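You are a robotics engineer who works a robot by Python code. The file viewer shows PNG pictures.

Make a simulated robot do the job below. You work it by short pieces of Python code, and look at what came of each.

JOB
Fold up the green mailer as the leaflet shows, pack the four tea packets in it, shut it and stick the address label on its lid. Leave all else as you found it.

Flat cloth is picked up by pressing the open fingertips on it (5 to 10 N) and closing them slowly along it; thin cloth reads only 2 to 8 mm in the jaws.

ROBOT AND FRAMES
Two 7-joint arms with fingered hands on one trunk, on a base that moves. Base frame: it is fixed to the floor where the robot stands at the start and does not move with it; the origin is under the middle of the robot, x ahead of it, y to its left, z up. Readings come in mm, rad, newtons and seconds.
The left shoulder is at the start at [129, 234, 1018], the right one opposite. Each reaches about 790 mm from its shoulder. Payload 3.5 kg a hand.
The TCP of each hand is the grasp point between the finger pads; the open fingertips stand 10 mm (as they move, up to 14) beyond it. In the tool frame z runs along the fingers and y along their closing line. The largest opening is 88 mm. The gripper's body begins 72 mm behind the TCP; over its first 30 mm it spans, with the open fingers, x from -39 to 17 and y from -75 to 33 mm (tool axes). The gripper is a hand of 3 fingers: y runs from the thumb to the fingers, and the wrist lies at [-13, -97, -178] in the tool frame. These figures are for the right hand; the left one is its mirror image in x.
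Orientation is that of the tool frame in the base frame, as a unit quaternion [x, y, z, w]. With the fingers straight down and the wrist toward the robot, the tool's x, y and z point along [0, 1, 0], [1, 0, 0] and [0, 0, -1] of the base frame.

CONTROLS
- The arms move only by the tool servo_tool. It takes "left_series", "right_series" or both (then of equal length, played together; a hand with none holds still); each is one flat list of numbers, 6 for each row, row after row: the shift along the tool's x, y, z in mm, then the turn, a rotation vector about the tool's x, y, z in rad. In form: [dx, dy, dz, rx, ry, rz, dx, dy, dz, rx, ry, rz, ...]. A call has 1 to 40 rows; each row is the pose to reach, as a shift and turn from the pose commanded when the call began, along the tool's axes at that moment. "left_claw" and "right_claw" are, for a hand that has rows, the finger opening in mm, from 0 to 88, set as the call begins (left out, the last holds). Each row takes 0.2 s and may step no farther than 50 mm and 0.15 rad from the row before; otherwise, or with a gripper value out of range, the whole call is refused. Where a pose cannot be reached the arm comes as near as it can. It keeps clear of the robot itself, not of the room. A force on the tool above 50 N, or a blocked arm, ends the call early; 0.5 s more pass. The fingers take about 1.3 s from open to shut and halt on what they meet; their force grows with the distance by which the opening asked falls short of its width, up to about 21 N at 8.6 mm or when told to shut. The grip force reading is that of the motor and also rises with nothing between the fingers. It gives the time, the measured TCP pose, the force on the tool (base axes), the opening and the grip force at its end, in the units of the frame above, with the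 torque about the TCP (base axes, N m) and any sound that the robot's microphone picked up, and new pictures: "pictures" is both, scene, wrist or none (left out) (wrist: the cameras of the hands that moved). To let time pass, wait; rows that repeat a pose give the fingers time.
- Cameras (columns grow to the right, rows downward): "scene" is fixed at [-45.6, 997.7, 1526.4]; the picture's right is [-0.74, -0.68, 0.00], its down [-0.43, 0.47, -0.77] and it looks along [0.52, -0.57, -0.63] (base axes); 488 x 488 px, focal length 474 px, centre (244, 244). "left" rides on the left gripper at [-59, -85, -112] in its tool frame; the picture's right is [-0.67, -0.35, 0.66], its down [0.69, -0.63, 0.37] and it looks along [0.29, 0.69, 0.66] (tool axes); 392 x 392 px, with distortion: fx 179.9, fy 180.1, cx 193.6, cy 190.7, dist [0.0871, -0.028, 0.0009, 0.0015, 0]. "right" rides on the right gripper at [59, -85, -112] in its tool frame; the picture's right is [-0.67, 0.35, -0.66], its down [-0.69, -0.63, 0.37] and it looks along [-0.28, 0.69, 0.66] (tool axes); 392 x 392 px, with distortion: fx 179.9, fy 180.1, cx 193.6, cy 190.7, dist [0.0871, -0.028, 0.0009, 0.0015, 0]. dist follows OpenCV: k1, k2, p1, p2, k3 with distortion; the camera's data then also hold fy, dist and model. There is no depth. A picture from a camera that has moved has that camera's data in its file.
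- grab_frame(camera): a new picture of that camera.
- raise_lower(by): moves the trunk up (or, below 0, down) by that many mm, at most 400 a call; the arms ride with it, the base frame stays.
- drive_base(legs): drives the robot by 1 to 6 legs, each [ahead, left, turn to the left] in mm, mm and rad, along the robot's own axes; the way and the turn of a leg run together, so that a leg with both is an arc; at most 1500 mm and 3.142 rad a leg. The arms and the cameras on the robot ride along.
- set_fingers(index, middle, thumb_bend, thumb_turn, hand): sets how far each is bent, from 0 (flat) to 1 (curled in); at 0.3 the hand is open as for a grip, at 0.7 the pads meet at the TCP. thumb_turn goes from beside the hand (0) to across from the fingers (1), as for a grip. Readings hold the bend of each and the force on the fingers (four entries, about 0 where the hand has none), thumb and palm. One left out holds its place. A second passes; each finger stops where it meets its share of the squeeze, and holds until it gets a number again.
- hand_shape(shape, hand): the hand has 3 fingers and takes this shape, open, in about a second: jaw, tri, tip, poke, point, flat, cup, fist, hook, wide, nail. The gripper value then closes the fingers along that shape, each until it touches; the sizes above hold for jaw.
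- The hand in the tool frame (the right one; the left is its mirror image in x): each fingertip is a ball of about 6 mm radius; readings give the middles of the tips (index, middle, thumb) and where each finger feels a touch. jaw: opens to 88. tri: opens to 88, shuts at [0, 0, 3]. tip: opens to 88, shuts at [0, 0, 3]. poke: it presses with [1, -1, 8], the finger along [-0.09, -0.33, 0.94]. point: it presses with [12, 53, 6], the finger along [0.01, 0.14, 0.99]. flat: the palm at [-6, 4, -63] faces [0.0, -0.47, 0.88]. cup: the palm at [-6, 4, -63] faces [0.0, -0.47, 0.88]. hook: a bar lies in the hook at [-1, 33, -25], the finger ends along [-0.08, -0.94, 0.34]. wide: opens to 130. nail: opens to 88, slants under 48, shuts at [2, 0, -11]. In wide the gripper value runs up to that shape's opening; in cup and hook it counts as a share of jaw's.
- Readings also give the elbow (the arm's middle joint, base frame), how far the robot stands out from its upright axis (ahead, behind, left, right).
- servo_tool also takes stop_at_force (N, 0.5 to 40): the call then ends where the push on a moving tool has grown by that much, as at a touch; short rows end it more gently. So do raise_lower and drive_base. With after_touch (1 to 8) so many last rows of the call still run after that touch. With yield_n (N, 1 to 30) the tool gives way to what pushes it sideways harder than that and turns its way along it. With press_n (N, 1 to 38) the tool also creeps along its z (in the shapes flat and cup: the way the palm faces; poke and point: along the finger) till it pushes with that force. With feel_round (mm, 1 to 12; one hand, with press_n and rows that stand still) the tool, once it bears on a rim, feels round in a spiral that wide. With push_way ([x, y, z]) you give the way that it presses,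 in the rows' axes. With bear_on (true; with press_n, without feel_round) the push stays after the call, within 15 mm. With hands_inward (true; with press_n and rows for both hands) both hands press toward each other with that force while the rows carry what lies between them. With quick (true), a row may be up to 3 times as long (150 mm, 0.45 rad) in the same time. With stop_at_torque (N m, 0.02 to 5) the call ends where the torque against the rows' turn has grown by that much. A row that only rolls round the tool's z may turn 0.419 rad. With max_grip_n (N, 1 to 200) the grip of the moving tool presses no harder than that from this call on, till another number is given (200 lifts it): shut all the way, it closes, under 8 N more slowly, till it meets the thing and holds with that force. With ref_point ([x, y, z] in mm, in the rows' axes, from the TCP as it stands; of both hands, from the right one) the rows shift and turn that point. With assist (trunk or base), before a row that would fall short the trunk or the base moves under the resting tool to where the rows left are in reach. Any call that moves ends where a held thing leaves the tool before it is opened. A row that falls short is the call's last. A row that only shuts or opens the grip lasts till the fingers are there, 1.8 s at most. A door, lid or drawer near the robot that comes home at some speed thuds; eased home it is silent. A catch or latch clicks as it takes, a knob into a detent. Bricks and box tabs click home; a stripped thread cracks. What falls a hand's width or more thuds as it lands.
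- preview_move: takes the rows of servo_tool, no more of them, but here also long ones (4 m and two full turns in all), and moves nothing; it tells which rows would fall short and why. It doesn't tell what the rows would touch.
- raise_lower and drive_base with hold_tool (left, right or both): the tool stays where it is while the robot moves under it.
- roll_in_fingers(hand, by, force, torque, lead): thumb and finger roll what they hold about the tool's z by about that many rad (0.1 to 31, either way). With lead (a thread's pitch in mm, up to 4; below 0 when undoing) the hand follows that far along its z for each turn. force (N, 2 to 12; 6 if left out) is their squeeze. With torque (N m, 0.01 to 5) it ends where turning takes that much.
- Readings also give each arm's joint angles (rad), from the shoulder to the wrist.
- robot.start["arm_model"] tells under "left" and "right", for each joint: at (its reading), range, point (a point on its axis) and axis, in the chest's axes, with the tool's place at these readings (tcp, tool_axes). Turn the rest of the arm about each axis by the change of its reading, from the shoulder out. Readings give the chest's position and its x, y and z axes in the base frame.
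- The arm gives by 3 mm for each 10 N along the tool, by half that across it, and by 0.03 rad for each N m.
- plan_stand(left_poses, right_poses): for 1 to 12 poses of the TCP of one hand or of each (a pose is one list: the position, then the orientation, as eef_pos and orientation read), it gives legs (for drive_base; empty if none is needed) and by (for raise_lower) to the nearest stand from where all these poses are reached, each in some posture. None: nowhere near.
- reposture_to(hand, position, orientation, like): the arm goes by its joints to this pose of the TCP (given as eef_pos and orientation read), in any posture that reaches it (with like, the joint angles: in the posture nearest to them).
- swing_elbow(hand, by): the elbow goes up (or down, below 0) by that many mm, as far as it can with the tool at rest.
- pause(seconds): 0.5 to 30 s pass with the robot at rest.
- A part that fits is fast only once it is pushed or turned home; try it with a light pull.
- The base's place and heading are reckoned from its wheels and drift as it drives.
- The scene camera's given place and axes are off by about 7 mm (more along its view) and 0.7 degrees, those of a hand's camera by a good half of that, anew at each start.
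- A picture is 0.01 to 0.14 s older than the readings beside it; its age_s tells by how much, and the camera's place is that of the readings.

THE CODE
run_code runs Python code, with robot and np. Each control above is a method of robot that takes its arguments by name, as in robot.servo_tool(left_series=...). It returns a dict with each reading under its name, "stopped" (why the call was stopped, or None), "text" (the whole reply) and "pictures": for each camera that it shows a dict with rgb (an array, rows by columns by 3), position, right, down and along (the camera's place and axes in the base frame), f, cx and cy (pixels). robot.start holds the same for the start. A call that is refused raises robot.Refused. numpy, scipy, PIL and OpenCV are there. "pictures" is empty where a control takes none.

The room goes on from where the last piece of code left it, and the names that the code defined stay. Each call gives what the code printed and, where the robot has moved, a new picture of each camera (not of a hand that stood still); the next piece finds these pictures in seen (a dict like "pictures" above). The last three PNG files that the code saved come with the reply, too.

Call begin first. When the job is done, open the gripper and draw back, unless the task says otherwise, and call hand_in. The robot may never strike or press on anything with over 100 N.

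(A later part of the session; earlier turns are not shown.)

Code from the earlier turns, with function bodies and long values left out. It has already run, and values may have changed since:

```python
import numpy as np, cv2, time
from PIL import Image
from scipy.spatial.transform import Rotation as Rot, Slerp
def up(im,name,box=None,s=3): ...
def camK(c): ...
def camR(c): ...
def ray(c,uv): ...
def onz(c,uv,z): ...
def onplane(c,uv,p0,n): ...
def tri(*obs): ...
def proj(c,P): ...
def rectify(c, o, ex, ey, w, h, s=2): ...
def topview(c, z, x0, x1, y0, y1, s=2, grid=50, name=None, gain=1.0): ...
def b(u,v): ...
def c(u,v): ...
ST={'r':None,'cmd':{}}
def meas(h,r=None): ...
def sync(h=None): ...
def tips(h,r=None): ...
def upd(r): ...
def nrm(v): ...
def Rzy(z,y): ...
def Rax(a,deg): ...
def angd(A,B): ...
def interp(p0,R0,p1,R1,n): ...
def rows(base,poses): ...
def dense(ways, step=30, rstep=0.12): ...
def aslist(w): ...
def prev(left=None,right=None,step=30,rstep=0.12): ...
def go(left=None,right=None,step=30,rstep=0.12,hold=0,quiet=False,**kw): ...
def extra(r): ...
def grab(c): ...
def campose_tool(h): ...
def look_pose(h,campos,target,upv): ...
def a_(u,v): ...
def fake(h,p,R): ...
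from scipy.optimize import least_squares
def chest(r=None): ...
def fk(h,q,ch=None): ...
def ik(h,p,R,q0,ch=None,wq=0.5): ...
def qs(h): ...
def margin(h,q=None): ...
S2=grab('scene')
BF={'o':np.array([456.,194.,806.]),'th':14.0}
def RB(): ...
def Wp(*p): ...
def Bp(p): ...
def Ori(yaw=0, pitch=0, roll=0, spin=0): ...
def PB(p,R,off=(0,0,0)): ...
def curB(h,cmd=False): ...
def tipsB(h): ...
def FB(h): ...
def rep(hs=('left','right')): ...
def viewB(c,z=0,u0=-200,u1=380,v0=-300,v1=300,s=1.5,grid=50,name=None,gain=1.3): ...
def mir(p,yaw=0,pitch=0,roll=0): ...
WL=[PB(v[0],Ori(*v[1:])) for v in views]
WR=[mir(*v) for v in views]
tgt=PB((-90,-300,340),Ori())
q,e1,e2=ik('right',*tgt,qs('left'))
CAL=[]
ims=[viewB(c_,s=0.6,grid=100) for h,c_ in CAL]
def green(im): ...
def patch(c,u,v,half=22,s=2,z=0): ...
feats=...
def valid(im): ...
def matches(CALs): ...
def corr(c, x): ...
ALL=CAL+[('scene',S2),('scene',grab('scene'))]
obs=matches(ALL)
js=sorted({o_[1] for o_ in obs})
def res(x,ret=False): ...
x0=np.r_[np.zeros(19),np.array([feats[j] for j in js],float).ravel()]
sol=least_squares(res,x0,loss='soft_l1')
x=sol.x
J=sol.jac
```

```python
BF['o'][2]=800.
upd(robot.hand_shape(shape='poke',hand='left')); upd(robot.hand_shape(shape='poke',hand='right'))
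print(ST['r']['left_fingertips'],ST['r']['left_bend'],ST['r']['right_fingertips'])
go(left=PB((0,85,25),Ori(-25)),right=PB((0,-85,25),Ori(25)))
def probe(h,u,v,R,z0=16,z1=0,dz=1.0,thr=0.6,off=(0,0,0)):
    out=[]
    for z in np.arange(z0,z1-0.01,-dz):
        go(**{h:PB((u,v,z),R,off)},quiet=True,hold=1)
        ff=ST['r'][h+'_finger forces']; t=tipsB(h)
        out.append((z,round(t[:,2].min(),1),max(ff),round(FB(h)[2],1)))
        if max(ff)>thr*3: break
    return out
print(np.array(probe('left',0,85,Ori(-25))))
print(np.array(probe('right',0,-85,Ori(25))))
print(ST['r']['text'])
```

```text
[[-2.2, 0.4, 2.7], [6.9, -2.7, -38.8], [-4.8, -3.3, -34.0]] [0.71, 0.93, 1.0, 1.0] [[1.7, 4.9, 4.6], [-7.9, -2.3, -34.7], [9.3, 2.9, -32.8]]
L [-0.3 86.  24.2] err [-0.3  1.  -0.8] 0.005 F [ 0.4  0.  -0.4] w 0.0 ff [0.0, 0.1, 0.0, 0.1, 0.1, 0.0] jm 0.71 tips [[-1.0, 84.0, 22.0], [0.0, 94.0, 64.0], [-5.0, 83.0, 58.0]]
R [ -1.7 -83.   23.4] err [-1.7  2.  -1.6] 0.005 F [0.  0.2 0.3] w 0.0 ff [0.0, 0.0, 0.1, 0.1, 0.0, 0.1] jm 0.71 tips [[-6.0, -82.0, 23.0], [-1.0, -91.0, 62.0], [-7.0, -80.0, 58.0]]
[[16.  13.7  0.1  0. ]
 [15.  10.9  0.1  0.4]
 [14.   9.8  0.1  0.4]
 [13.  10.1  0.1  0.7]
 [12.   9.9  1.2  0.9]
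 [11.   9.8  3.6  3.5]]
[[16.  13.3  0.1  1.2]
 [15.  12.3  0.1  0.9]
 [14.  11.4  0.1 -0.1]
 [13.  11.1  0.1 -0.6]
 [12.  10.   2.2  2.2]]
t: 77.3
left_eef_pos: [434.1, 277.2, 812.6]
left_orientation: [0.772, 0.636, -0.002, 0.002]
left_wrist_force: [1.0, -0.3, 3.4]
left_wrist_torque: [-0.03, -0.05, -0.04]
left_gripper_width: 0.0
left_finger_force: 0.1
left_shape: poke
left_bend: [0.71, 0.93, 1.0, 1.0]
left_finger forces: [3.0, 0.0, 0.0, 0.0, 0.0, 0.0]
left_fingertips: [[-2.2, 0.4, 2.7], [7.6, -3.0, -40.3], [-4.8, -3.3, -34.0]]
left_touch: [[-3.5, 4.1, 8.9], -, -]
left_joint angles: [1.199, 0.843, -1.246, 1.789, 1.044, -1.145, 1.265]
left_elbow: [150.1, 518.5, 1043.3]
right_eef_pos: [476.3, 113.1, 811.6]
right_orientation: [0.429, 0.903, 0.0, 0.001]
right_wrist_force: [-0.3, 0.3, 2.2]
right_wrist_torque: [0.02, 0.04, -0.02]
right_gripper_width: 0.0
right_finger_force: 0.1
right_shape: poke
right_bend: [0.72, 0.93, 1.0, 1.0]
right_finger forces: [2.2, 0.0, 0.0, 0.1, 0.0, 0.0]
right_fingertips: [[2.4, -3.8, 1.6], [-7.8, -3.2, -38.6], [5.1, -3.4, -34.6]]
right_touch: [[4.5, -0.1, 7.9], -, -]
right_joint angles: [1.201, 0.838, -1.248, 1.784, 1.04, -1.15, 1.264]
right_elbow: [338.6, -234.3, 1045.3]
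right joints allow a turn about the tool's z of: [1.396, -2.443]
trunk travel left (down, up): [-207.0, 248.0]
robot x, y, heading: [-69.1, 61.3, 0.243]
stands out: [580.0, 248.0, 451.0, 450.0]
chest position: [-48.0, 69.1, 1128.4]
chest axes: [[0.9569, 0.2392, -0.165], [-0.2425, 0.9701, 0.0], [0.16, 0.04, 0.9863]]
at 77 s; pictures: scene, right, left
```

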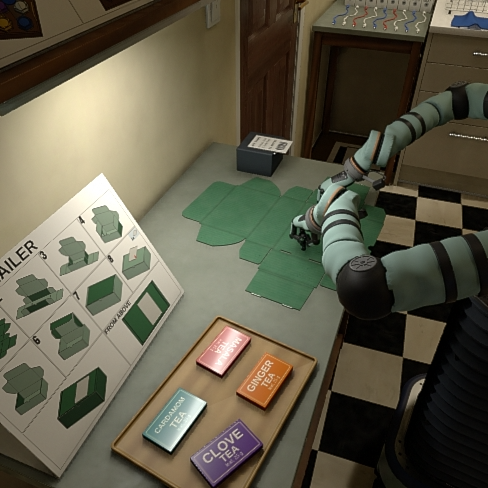

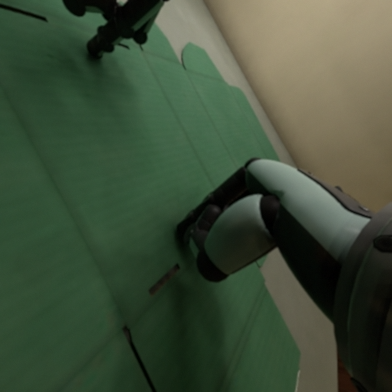

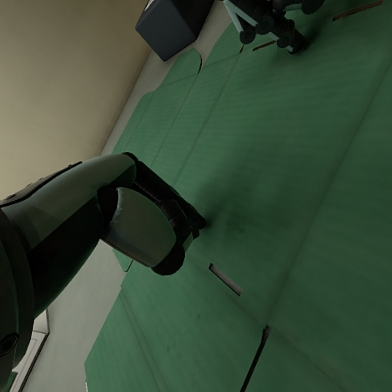

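```python
CAL.append(('left',grab('left'))); CAL.append(('right',grab('right'))); TIPOBS=[(ST['r'],CAL[-2][1],CAL[-1][1])]
go(left=[PB((0,85,35),Ori(-25)),PB((105,225,35),Ori(-25))],right=[PB((0,-85,35),Ori(25)),PB((105,-225,35),Ori(25))],quiet=True)
print(np.array(probe('left',105,225,Ori(-25),z0=14)))
print(np.array(probe('right',105,-225,Ori(25),z0=14)))
rep()
CAL.append(('left',grab('left'))); CAL.append(('right',grab('right')))
up(CAL[-2][1]['rgb'],'a.png',None,3)
```

```text
[[14.  10.   0.1 -0.8]
 [13.   9.3  0.1 -0.5]
 [12.   8.4  0.1  0.3]
 [11.   7.6  0.1  0.4]
 [10.   6.3  0.4  0.5]
 [ 9.   6.2  1.4  0.7]
 [ 8.   7.3  3.7  3.6]]
[[14.  10.8  0.1 -0.2]
 [13.   9.7  0.1  0.4]
 [12.   8.8  0.1 -0.3]
 [11.   6.2  0.1 -0.6]
 [10.   5.7  0.8 -0.1]
 [ 9.   6.2  3.2  2.9]]
L [103.6 226.4   8.5] err [-1.4  1.4  0.5] 0.003 F [-1.3  0.   2.6] w 0.0 ff [3.2, 0.0, 0.0, 0.0, 0.1, 0.0] jm 1.22 tips [[103.0, 225.0, 7.0], [104.0, 235.0, 49.0], [99.0, 223.0, 43.0]]
R [ 104.2 -222.9    7.4] err [-0.8  2.1 -1.6] 0.004 F [-1.4  1.   2.9] w 0.0 ff [3.2, 0.0, 0.0, 0.0, 0.1, 0.0] jm 1.22 tips [[102.0, -222.0, 6.0], [105.0, -231.0, 46.0], [99.0, -220.0, 42.0]]
at 89 s; pictures: scene, right, left, a.png
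```

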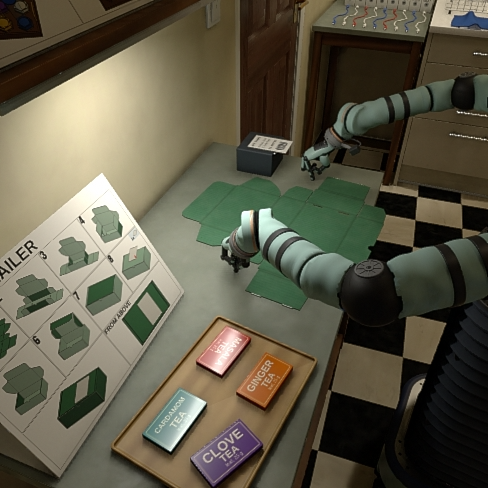

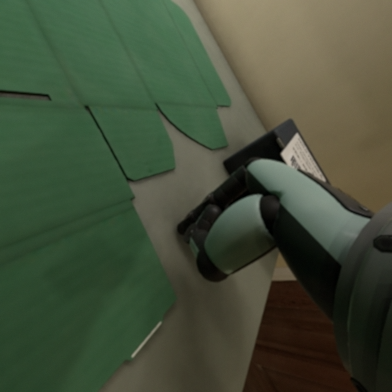

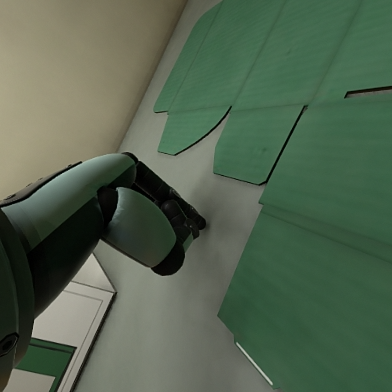

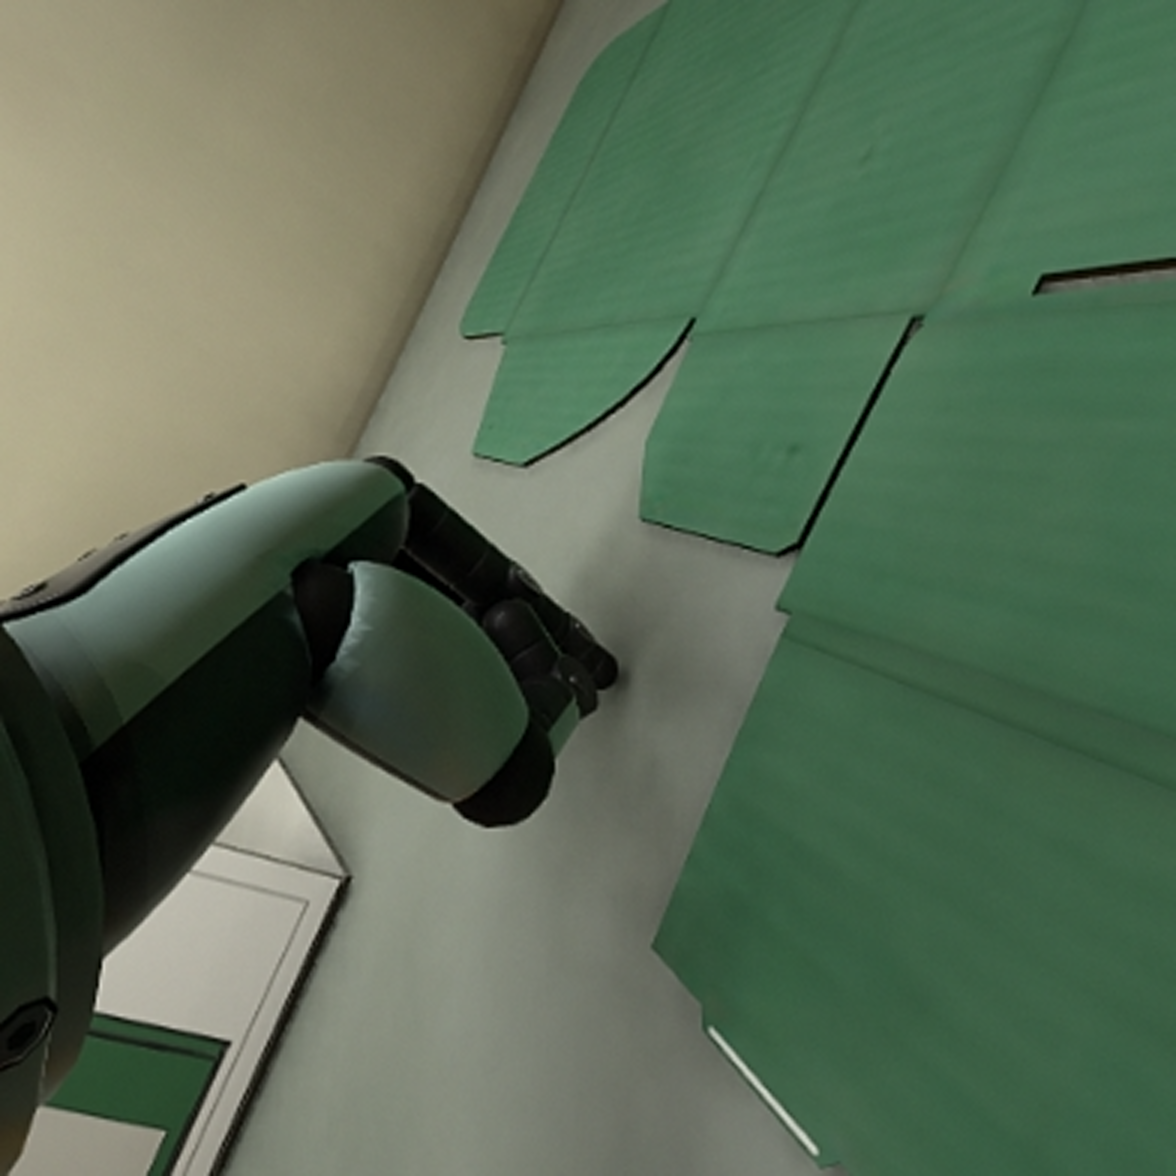

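```python
go(left=PB((105,225,40),Ori(-25)),right=PB((105,-225,40),Ori(25)),quiet=True)
ALL=CAL+[('scene',S2)]
def patch(c,u,v,half=22,s=2,z=3.2):
    R=RB(); return rectify(c,Wp(u+half,v+half,z),-R[:,1],-R[:,0],2*half,2*half,s)
CX={'left':x[0:6].copy(),'right':x[6:12].copy(),'scene':x[12:18].copy()}
def matches(CALs):
    obs=[]
    cc=[(h,corr(c_,CX[h])) for h,c_ in CALs]
    for j,(u,v) in enumerate(feats):
        cand=[]
        for i,(h,c_) in enumerate(cc):
            pa=patch(c_,u,v,26)
            if (pa.astype(float).sum(2)<60).mean()<0.03: cand.append((np.linalg.norm(np.array(c_['position'])-Wp(u,v,0))**2/(c_['position'][2]-803)/c_['f']*(1.5 if h=='right' else 1),i,pa))
        if len(cand)<3: continue
        cand.sort(key=lambda x:x[0]); ref=cv2.GaussianBlur(green(patch(cc[cand[0][1]][1],u,v,15)),(0,0),2)
        for sc,i,pa in cand:
            g=cv2.GaussianBlur(green(pa),(0,0),2)
            m=cv2.matchTemplate(g,ref,cv2.TM_CCOEFF_NORMED); _,mx,_,loc=cv2.minMaxLoc(m)
            x_,y=loc
            if mx<0.85 or x_ in(0,m.shape[1]-1) or y in (0,m.shape[0]-1): continue
            dx=.5*(m[y,x_-1]-m[y,x_+1])/(m[y,x_-1]-2*m[y,x_]+m[y,x_+1]); dy=.5*(m[y-1,x_]-m[y+1,x_])/(m[y-1,x_]-2*m[y,x_]+m[y+1,x_])
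            uu=u-((y+dy)-22)/2; vv=v-((x_+dx)-22)/2
            obs.append((i,j,proj(cc[i][1],Wp(uu,vv,3.2))[0]))
    return obs
for it in range(2):
    obs=matches(ALL); js=sorted({o_[1] for o_ in obs})
    def res(x,ret=False):
        cx={'left':x[0:6],'right':x[6:12],'scene':x[12:18]}; z=x[18]; pts=x[19:].reshape(-1,2)
        cs=[corr(c_,cx[h]) for h,c_ in ALL]; out=[]
        for i,j,uv in obs:
            k=js.index(j); out+=list(proj(cs[i],Wp(pts[k,0],pts[k,1],z))[0]-uv)
        out=np.array(out)/0.5
        if ret: return out
        return np.r_[out,x[0:3]/2.5,x[3:6]/.005,x[6:9]/2.5,x[9:12]/.005,x[12:15]/10,x[15:18]/.015,(z-2.6)/0.15]
    x0=np.r_[CX['left'],CX['right'],CX['scene'],2.6,np.array([feats[j] for j in js],float).ravel()]
    sol=least_squares(res,x0,loss='soft_l1'); x=sol.x
    CX={'left':x[0:6].copy(),'right':x[6:12].copy(),'scene':x[12:18].copy()}
    print(len(obs),CX,x[18],np.sqrt(np.mean(res(x,True)**2))*.5)
def mosaic(cs,z,u0,u1,v0,v1,s):
    acc=0;ws=0
    U,V=np.meshgrid(u1-np.arange(int((u1-u0)*s))/s,v1-np.arange(int((v1-v0)*s))/s,indexing='ij')
    Pw=Wp(np.stack([U,V,np.full_like(U,z)],-1).reshape(-1,3))
    for h,c_ in cs:
        im=viewB(c_,z,u0,u1,v0,v1,s,grid=0,gain=1.2).astype(float)
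        uv=proj(c_,Pw); d=np.linalg.norm(Pw-c_['position'],axis=1)
        ok=(uv>2).all(1)&(uv<389).all(1)
        xx=uv[:,0] if h=='left' else 391-uv[:,0]
        ok&=~((xx<245)&(uv[:,1]>145))
        w=(ok*((c_['position'][2]-803)/d**2*100)**6*(1 if h=='left' else .1)).reshape(U.shape)[...,None]
        acc=acc+im*w; ws=ws+w
    return (acc/(ws+1e-30)).astype(np.uint8)
im=mosaic([(h,corr(c_,CX[h])) for h,c_ in CAL],3.2,-160,360,-290,290,2.5)
Image.fromarray(im).save('a.png')
```

```text
180 {'left': array([ 2.82 ,  0.119, -0.057,  0.002,  0.003,  0.006]), 'right': array([ 0.482, -3.118, -3.7  ,  0.004, -0.002,  0.   ]), 'scene': array([ -3.701,  -3.353, -12.96 ,   0.005,   0.002,   0.001])} 2.4706597485442026 0.5345741076116315
184 {'left': array([ 2.626,  0.266, -0.074,  0.002,  0.003,  0.006]), 'right': array([ 0.53 , -3.137, -3.84 ,  0.003, -0.002,  0.001]), 'scene': array([ -3.676,  -2.792, -13.191,   0.005,   0.002,   0.001])} 2.46723610849748 0.5539859415495398
at 90 s; pictures: scene, right, left, a.png
```

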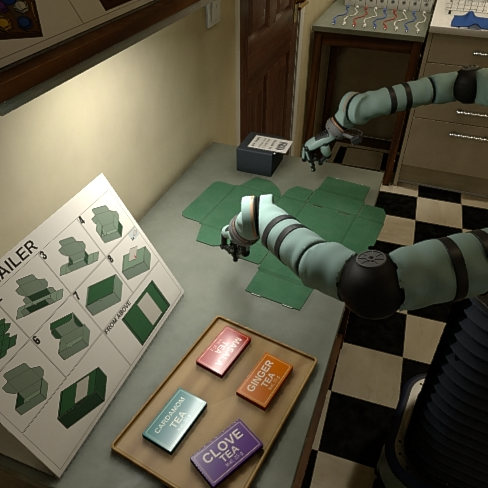

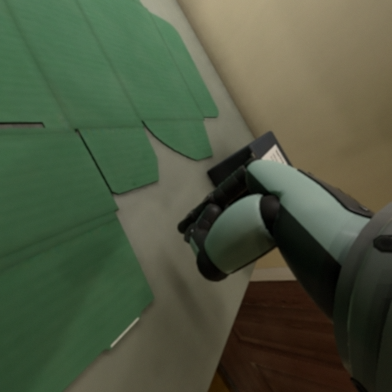

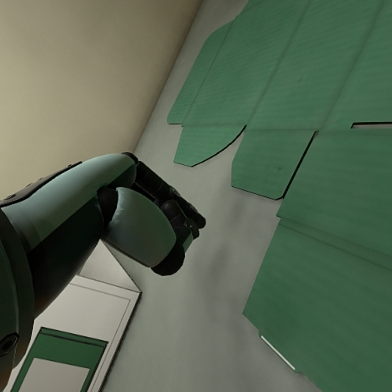

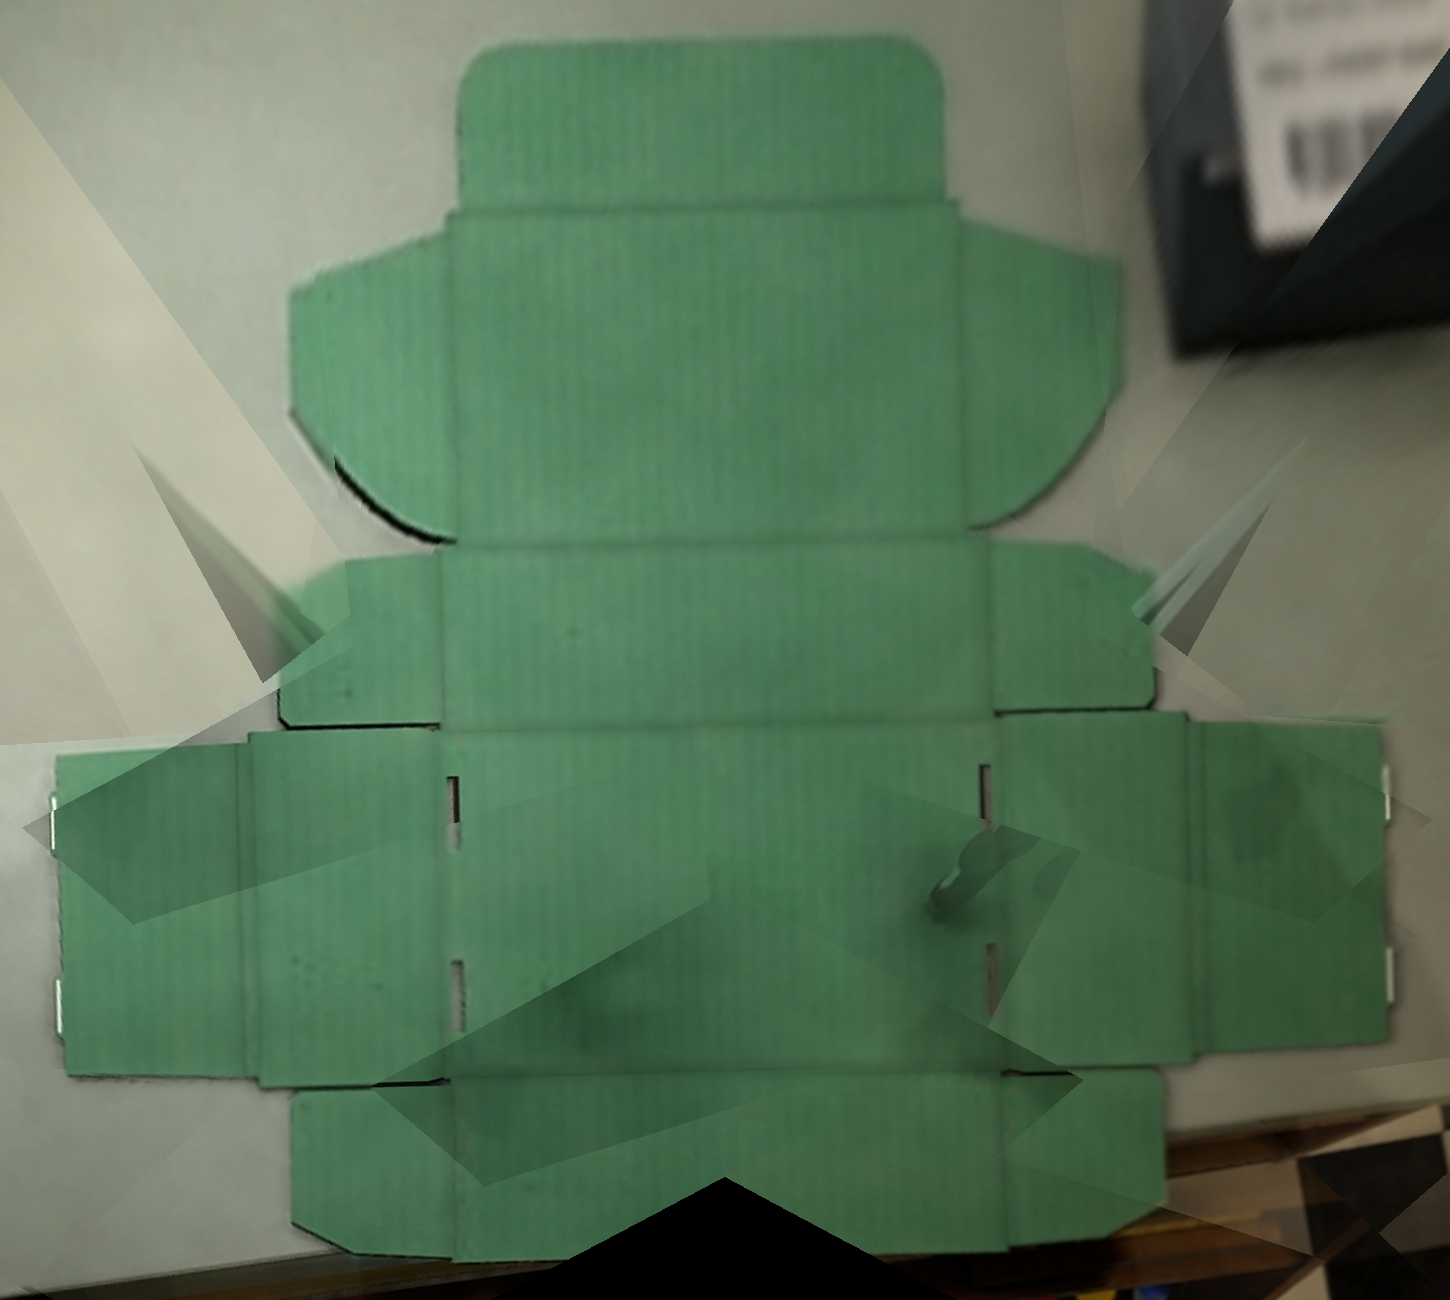

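```python
BF['o']=Wp(0.6,0.8,0); BF['th']=15.4
def grabc(h): return corr(grab(h),CX[h])
upd(robot.hand_shape(shape='jaw',hand='right'))
Lp=PB((40,190,190),Ori(-35,20)); cf=fake('left',*Lp); print(Bp(cf['position']),cf['along']@RB())
Rp=PB((70,-20,120),Ori(50))
t_=prev(left=Lp,right=Rp); print(t_)
go(left=Lp,right=Rp)
def sideview(c,h='right',x=0):
    p,R=meas(h); im=rectify(c,p+R@np.array([x,-150,-190]),R[:,1],R[:,2],260,220,2.2)
    im=np.clip(im*1.7,0,255).astype(np.uint8)
    for y in range(-150,111,50): cv2.line(im,(int((y+150)*2.2),0),(int((y+150)*2.2),500),(200,200,0),1)
    for z in range(-150,31,50): cv2.line(im,(0,int((z+190)*2.2)),(600,int((z+190)*2.2)),(200,200,0),1)
    return im
ims=[]
for sh,cl in (('jaw',None),('jaw',0),('flat',None),('wide',None),('nail',None),('nail',25)):
    if cl is None: upd(robot.hand_shape(shape=sh,hand='right'))
    else: go(right=Rp,right_claw=cl,hold=5,quiet=True)
    upd(robot.pause(seconds=0.5))
    print(sh,cl,ST['r']['right_fingertips'],ST['r']['right_bend'],ST['r']['right_gripper_width'])
    ims.append(sideview(grabc('left')))
Image.fromarray(np.vstack([np.hstack(ims[:3]),np.hstack(ims[3:])])).save('a.png')
```

```text
[-90.237 209.706 266.348] [ 0.884 -0.271 -0.382]
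every row is in reach
left fingertips at the last pose, as now bent (base frame): [[444.0, 387.0, 987.0], [430.0, 402.0, 1026.0], [428.0, 390.0, 1020.0]]
right fingertips at the last pose, as now bent (base frame): [[543.0, 238.0, 915.0], [555.0, 231.0, 914.0], [508.0, 151.0, 916.0]]
L [ 37.8 192.3 189.2] err [-2.2  2.3 -0.8] 0.009 F [0.3 0.  0.5] w 0.0 ff [0.1, 0.0, 0.0, 0.0, 0.0, 0.0] jm 0.56 tips [[38.0, 189.0, 187.0], [29.0, 208.0, 226.0], [23.0, 197.0, 220.0]]
R [ 69.4 -19.7 117.7] err [-0.6  0.3 -2.3] 0.003 F [1.  0.5 0.1] w 81.6 ff [0.0, 0.0, 0.0, 0.0, 0.1, 0.0] jm 1.08 tips [[97.0, 21.0, 115.0], [109.0, 13.0, 115.0], [38.0, -58.0, 116.0]]
jaw None [[5.1, 48.9, 2.3], [-9.6, 50.5, 2.4], [-0.1, -49.6, 1.3]] [0.3, 0.3, 0.35, 0.97] 81.6
jaw 0 [[5.4, 0.9, 2.9], [-6.6, -0.3, 3.0], [0.4, -0.8, 1.1]] [0.71, 0.72, 0.73, 1.0] 0.0
flat None [[9.8, 81.4, -21.0], [-8.8, 89.2, -15.6], [33.7, 47.9, -38.8]] [0.0, 0.0, 0.32, 0.01] 80.6
wide None [[5.8, 70.0, -11.6], [-9.0, 71.3, -10.5], [-0.4, -71.4, -13.2]] [0.13, 0.15, 0.0, 1.0] 129.9
nail None [[-0.3, 46.4, 3.1], [-8.0, -3.1, -39.1], [0.6, -50.7, 0.5]] [0.32, 0.92, 0.33, 0.97] 84.8
nail 25 [[1.9, 18.3, -11.3], [-7.9, -2.6, -40.3], [1.6, -18.7, -10.7]] [0.7, 0.93, 0.5, 1.0] 25.5
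at 108 s; pictures: scene, right, left, a.png
```

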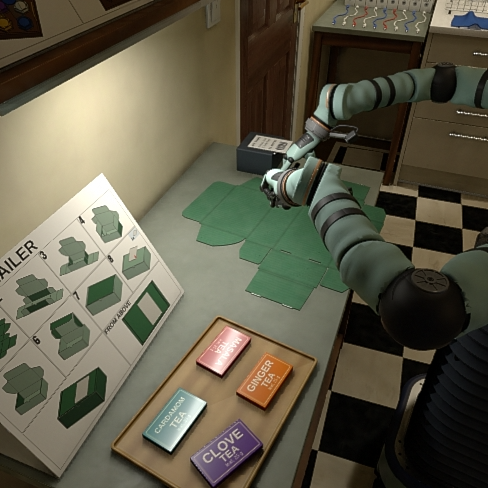

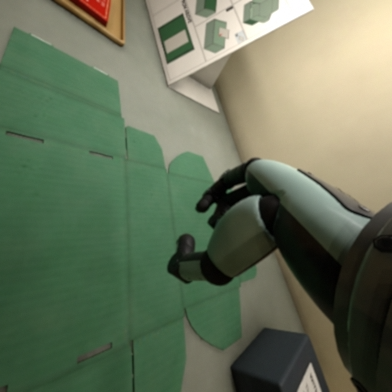

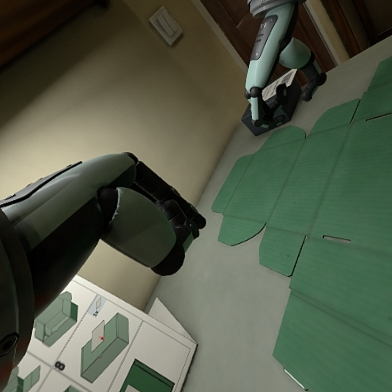

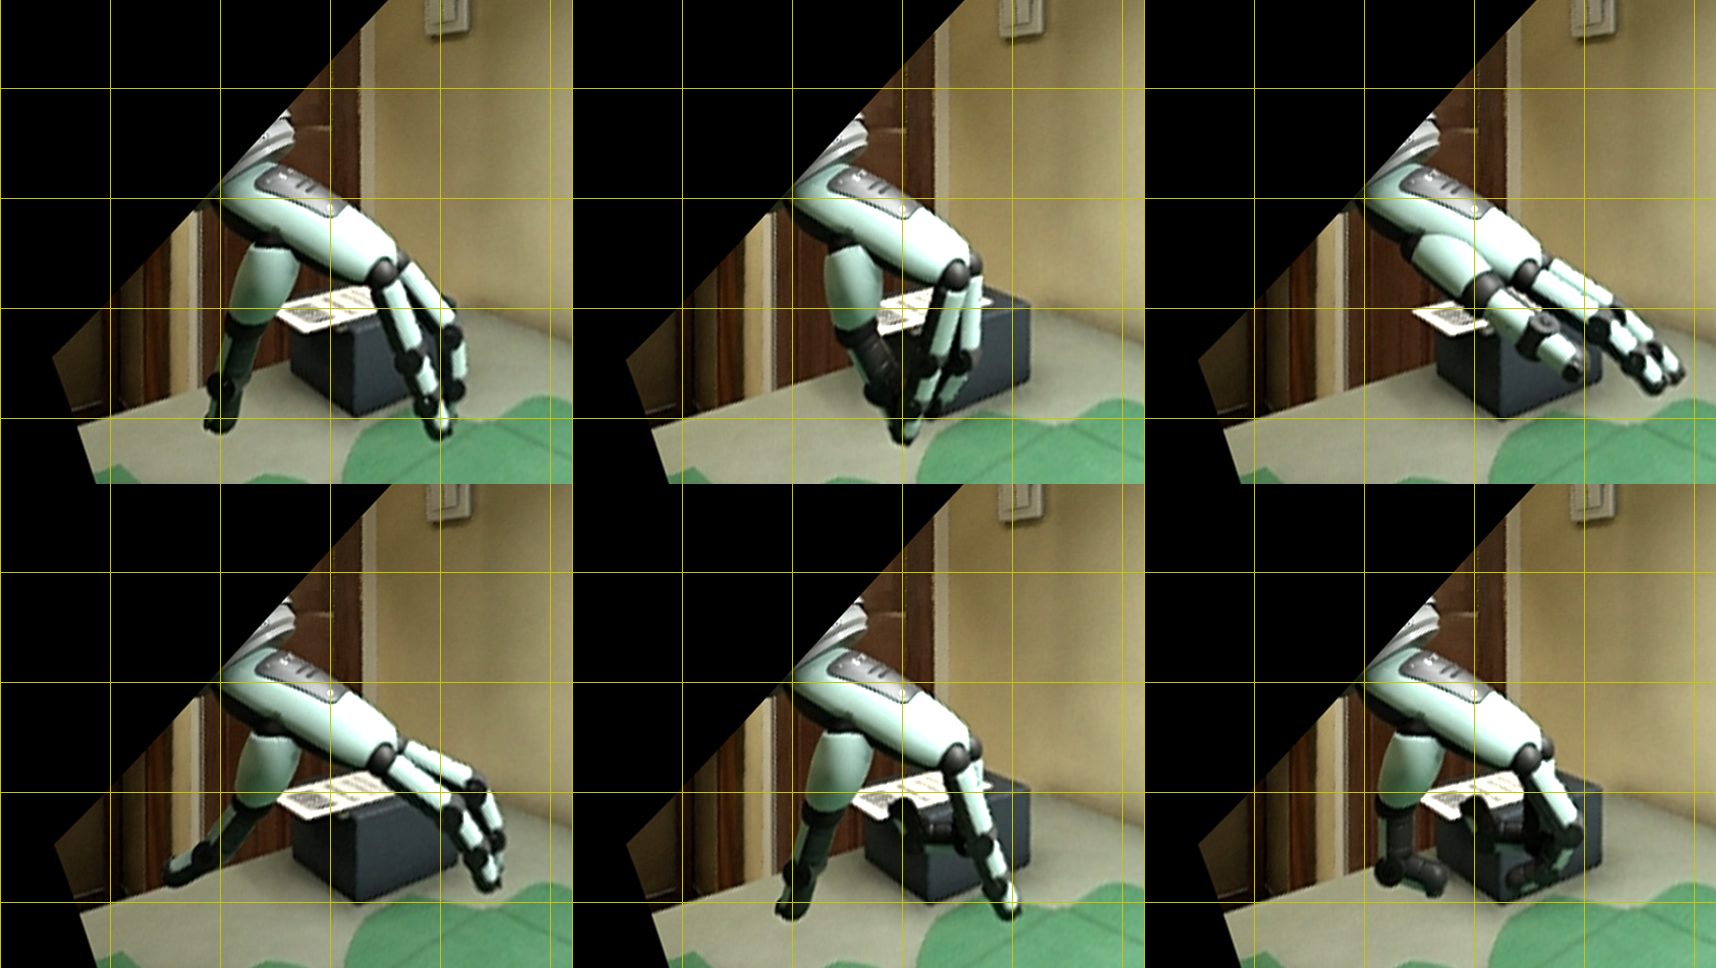

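```python
upd(robot.hand_shape(shape='jaw',hand='right'))
go(left=PB((40,230,230),Ori(-65,30)),right=PB((70,-40,110),Ori(35)))
c_=grabc('left')
p,R=meas('right'); im=rectify(c_,p+R@np.array([0,-260,-300]),R[:,1],R[:,2],370,330,2.5)
im=np.clip(im*1.7,0,255).astype(np.uint8)
for y in range(-250,111,50): cv2.line(im,(int((y+260)*2.5),0),(int((y+260)*2.5),900),(200,200,0),1); cv2.putText(im,str(y),(int((y+260)*2.5),12),0,.4,(255,255,255))
for z in range(-300,31,50): cv2.line(im,(0,int((z+300)*2.5)),(1000,int((z+300)*2.5)),(200,200,0),1); cv2.putText(im,str(z),(0,int((z+300)*2.5)),0,.4,(255,255,255))
Image.fromarray(im).save('a.png')
print('cam in right tool',R.T@(c_['position']-p))
_,_,pts,ax=fk('right',qs('right')); print((pts-p)@R, ax@R)
for b_ in (0,.1,.2,.3,.5,.7,.85,1):
    r=upd(robot.set_fingers(index=b_,middle=b_,thumb_bend=0.0 if b_>.5 else b_,thumb_turn=1,hand='right')); print(b_,r['right_fingertips'],r['right_bend'])
upd(robot.hand_shape(shape='flat',hand='right')); upd(robot.pause(seconds=0.5)); print(ST['r']['right_fingertips'],ST['r']['right_bend'])
```

```text
L [ 39.  231.3 230.3] err [-1.   1.3  0.3] 0.007 F [ 0.1 -1.1 -0.5] w 0.0 ff [0.0, 0.0, 0.1, 0.0, 0.0, 0.1] jm 0.30 tips [[38.0, 228.0, 228.0], [36.0, 255.0, 264.0], [26.0, 247.0, 258.0]]
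R [ 68.8 -39.5 108.8] err [-1.2  0.5 -1.2] 0.006 F [-0.4 -0.5  0. ] w 87.5 ff [0.0, 0.1, 0.0, 0.1, 0.0, 0.0] jm 1.05 tips [[106.0, -7.0, 107.0], [115.0, -18.0, 106.0], [27.0, -68.0, 109.0]]
cam in right tool [ 378.823   94.134 -170.755]
[[ 219.631 -524.973 -211.574]
 [ 156.533 -543.551 -226.098]
 [  77.438 -500.482 -218.758]
 [ -93.18  -374.738 -200.027]
 [ -84.83  -279.486 -192.248]
 [ -10.407 -100.217 -180.341]
 [ -10.337  -66.925 -136.561]] [[-0.796 -0.528 -0.295]
 [-0.108 -0.356  0.928]
 [-0.875  0.477  0.081]
 [-0.046  0.086 -0.995]
 [ 0.383  0.922  0.062]
 [-0.608  0.793  0.025]
 [ 0.     0.605  0.796]]
0 [[8.0, 63.5, -5.0], [-9.4, 83.1, -11.3], [1.9, -66.1, -5.9]] [0.18, 0.06, 0.0, 0.97]
0.1 [[7.7, 72.4, -11.2], [-8.7, 78.0, -7.5], [1.9, -61.4, -3.4]] [0.09, 0.1, 0.16, 0.95]
0.2 [[6.1, 61.7, -4.2], [-8.8, 64.0, 0.4], [-0.1, -56.8, -2.1]] [0.2, 0.2, 0.23, 0.97]
0.3 [[4.9, 50.5, 2.3], [-9.7, 49.6, 3.9], [0.4, -50.7, 1.4]] [0.31, 0.3, 0.34, 0.97]
0.5 [[5.6, 28.6, 2.6], [-9.3, 27.6, 3.0], [-0.1, -29.1, 2.1]] [0.49, 0.5, 0.5, 1.0]
0.7 [[5.2, 7.7, 4.4], [-9.0, 6.3, 3.6], [1.9, -62.7, -3.6]] [0.68, 0.69, 0.1, 0.95]
0.85 [[4.1, -6.5, -6.2], [-7.6, -10.7, -14.8], [2.5, -65.8, -5.9]] [0.77, 0.81, 0.0, 0.97]
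1 [[2.8, -15.3, -22.9], [-8.3, -14.8, -37.8], [2.5, -65.8, -5.9]] [0.86, 0.93, 0.0, 0.97]
[[9.7, 81.2, -21.0], [-9.3, 88.7, -16.0], [32.3, 46.7, -39.1]] [0.0, 0.01, 0.7, 0.04]
at 122 s; pictures: scene, right, left, a.png
```

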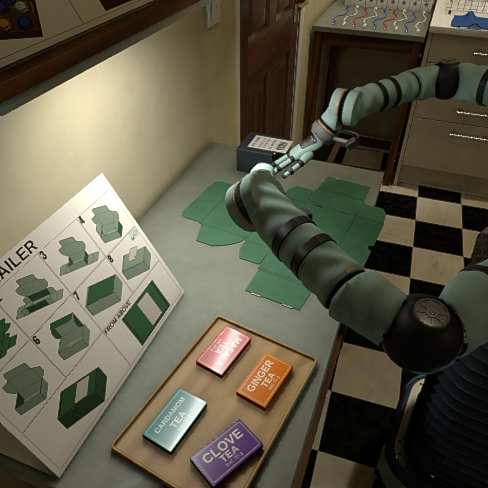

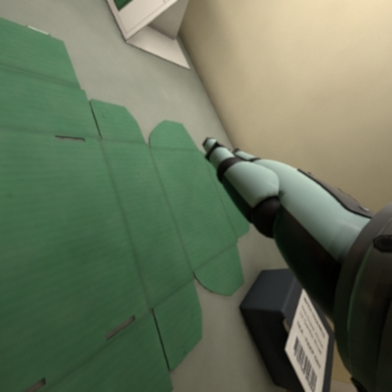

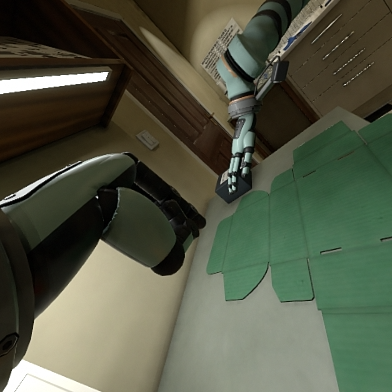

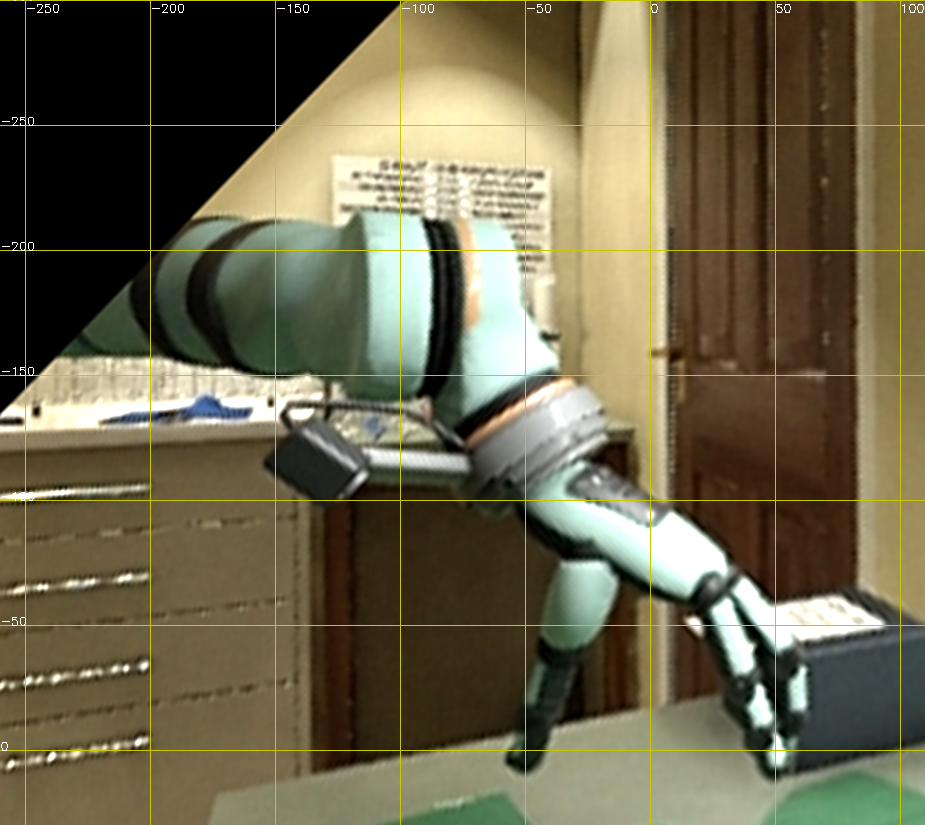

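```python
lib5 = r'''
ZH=3.0
def mirv(P): return [(u,-v) for u,v in P]
# name: (parent, hinge point, outward dir, outline)
PAN={}
PAN['base']=(None,None,None,[(-70,-113),(70,-113),(70,113),(-70,113)])
PAN['F']=('base',(-70,0),(-1,0),[(-70,-110.5),(-143,-110.5),(-143,-9),(-135,0),(-143,9),(-143,110.5),(-70,110.5)])
PAN['B']=('base',(70,0),(1,0),[(70,-110.5),(143.6,-110.5),(143.6,110.5),(70,110.5)])
PAN['lid']=('B',(143.6,0),(1,0),[(143.6,-101.6),(277,-101.6),(277,101.6),(143.6,101.6)])
PAN['tuck']=('lid',(277,0),(1,0),[(277,-97),(328,-97),(340,-92),(345,-80),(345,80),(340,92),(328,97),(277,97)])
ear=[(72,110.5),(72,172),(75,175.5),(126,175.5),(139,150),(141,110.5)]
for s,n in ((1,'L'),(-1,'R')):
    m=lambda P:[(u,s*v) for u,v in P]
    PAN['eB'+n]=('B',(0,s*110.5),(0,s),m(ear))
    PAN['eF'+n]=('F',(0,s*110.5),(0,s),m([(-u,v) for u,v in ear]))
    PAN['S'+n]=('base',(0,s*113),(0,s),m([(-70.5,113),(-70.5,187.5),(70.5,187.5),(70.5,113)]))
    PAN['T'+n]=('S'+n,(0,s*187.5),(0,s),m([(-66,187.5),(-66,192.5),(66,192.5),(66,187.5)]))
    PAN['I'+n]=('T'+n,(0,s*192.5),(0,s),m([(-66,192.5),(-64,264.6),(-48,264.6),(-47,267),(-25,267),(-24,264.6),(24,264.6),(25,267),(47,267),(48,264.6),(64,264.6),(66,192.5)]))
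    PAN['d'+n]=('lid',(0,s*101.6),(0,s),m([(146,101.6),(150,117),(160,132),(176,149),(199,166.6),(247,166.6),(270,101.6)]))
ANG={k:0. for k in PAN}
def panT(n,A=None):
    A=A or ANG
    par,hp,d,_=PAN[n]
    if par is None: return np.eye(3),np.zeros(3)
    R0,t0=panT(par,A); h=np.array([hp[0],hp[1],ZH]); Rr=Rax(np.cross([d[0],d[1],0],[0,0,1]),A.get(n,0))
    return R0@Rr, R0@(h-Rr@h)+t0
def panP(n,u,v,w=0,A=None):
    # w: offset from the inner (upper) face, + = into the box
    R,t=panT(n,A); return R@np.array([u,v,ZH+w])+t
def outline(n,A=None,w=0): return np.array([panP(n,u,v,w,A) for u,v in PAN[n][3]])
def overlay(c,A=None,names=None,s=3,box=None,gain=1.4,name=None,pts=None):
    im=np.clip(c['rgb']*gain,0,255).astype(np.uint8); x0=y0=0
    if box: im=im[box[1]:box[3],box[0]:box[2]]; x0,y0=box[:2]
    im=cv2.resize(np.ascontiguousarray(im),None,fx=s,fy=s,interpolation=cv2.INTER_CUBIC)
    f=lambda P:(proj(c,Wp(P))-[x0,y0]+.5)*s-.5
    for n in (PAN if names is None else names):
        o=outline(n,A); o=np.vstack([o,o[:1]]); P=np.vstack([np.linspace(o[i],o[i+1],max(2,int(np.linalg.norm(o[i]-o[i+1])/5))) for i in range(len(o)-1)])
        for x,y in f(P):
            if -10<x<3000 and -10<y<3000: cv2.circle(im,(int(round(x)),int(round(y))),1,(255,60,255),-1)
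    if pts is not None:
        for x,y in f(np.atleast_2d(pts)):
            if -10<x<3000 and -10<y<3000: cv2.circle(im,(int(round(x)),int(round(y))),4,(255,255,0),1)
    if name: Image.fromarray(im).save(name)
    return im
def caps(h,p,R,tp=None,q0=None):
    m=np.array([-1 if h=='left' else 1,1,1.]); f=lambda v:p+R@(np.array(v,float)*m)
    tp=np.array(ST['r'][h+'_fingertips'] if tp is None else tp)*m
    C=[('wrist',f([-10,-50,-125]),f([-10,-100,-180]),36),('cam',f([64,-96,-122]),f([64,-96,-122]),24),('brk',f([20,-60,-115]),f([64,-96,-118]),8),
       ('palm',f([-4,-40,-103]),f([-2,20,-72]),19),('thenar',f([0,-25,-80]),f(np.array([0,-25,-80])*.6+tp[2]*.4+[0,-5,0]),13),('thumb',f(np.array([0,-25,-80])*.6+tp[2]*.4+[0,-5,0]),f(tp[2]),7),
       ('index',f([10,25,-65]),f(tp[0]),8),('middle',f([-10,31,-70]),f(tp[1]),8)]
    if q0 is not None:
        q,e1,e2=ik(h,p,R,q0); pts=fk(h,q)[2]; C.append(('fore',pts[3],pts[5],42))
        return C,q,e1
    return C
def segd(a,b,c,d):
    t=np.linspace(0,1,12)[:,None]; A=a+(b-a)*t; v=d-c; s=np.clip((A-c)@v/max(v@v,1e-9),0,1)
    return np.linalg.norm(A-(c+s[:,None]*v),axis=1).min()
def clear2(Lp,Rp,tl=None,tr=None):
    CL,ql,e1=caps('left',*Lp,tl,qs('left')); CR,qr,e2=caps('right',*Rp,tr,qs('right'))
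    d=sorted((round(float(segd(a[1],a[2],b[1],b[2])-a[3]-b[3])),a[0],b[0]) for a in CL for b in CR)
    low=[min((round(float(min(x[1][2],x[2][2])-x[3]-800)),x[0]) for x in C if x[0] not in('thumb','index','middle')) for C in (CL,CR)]
    return d[:2],'low',low,'ik',round(e1,1),round(e2,1),'jm',round(float(margin('left',ql).min()),2),round(float(margin('right',qr).min()),2)
def pand(n,P,A=None):
    R,t=panT(n,A); q=(np.atleast_2d(P)-t)@R; poly=np.array(PAN[n][3],np.float32)
    out=[]
    for x in q:
        d=cv2.pointPolygonTest(poly,(float(x[0]),float(x[1])),True); out.append(np.hypot(max(0,-d),max(0,abs(x[2]-1.5)-1.5)))
    return np.array(out)
def clearbox(h,pose,A=None,tp=None,thr=8,names=None):
    out=[]
    for nme,a,b,r in caps(h,*pose,tp):
        P=Bp(np.linspace(a,b,10))
        for n in (names or PAN):
            d=pand(n,P,A).min()-r
            if d<thr: out.append((nme,n,round(float(d))))
    return out
def shots(*cams):
    global SH
    SH={c:grabc(c) for c in (cams or ('scene','left','right'))}; return SH
SBOX=(170,90,410,330)
'''
open('lib5.py','w').write(lib5); exec(lib5)
a1=overlay(corr(CAL[2][1],CX['left']),s=2); a2=overlay(corr(CAL[9][1],CX['right']),s=2)
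Image.fromarray(np.hstack([a1,a2])).save('a.png')
overlay(corr(S2,CX['scene']),s=4,box=SBOX,name='b.png');
```

```text
at 122 s; pictures: a.png, b.png
```

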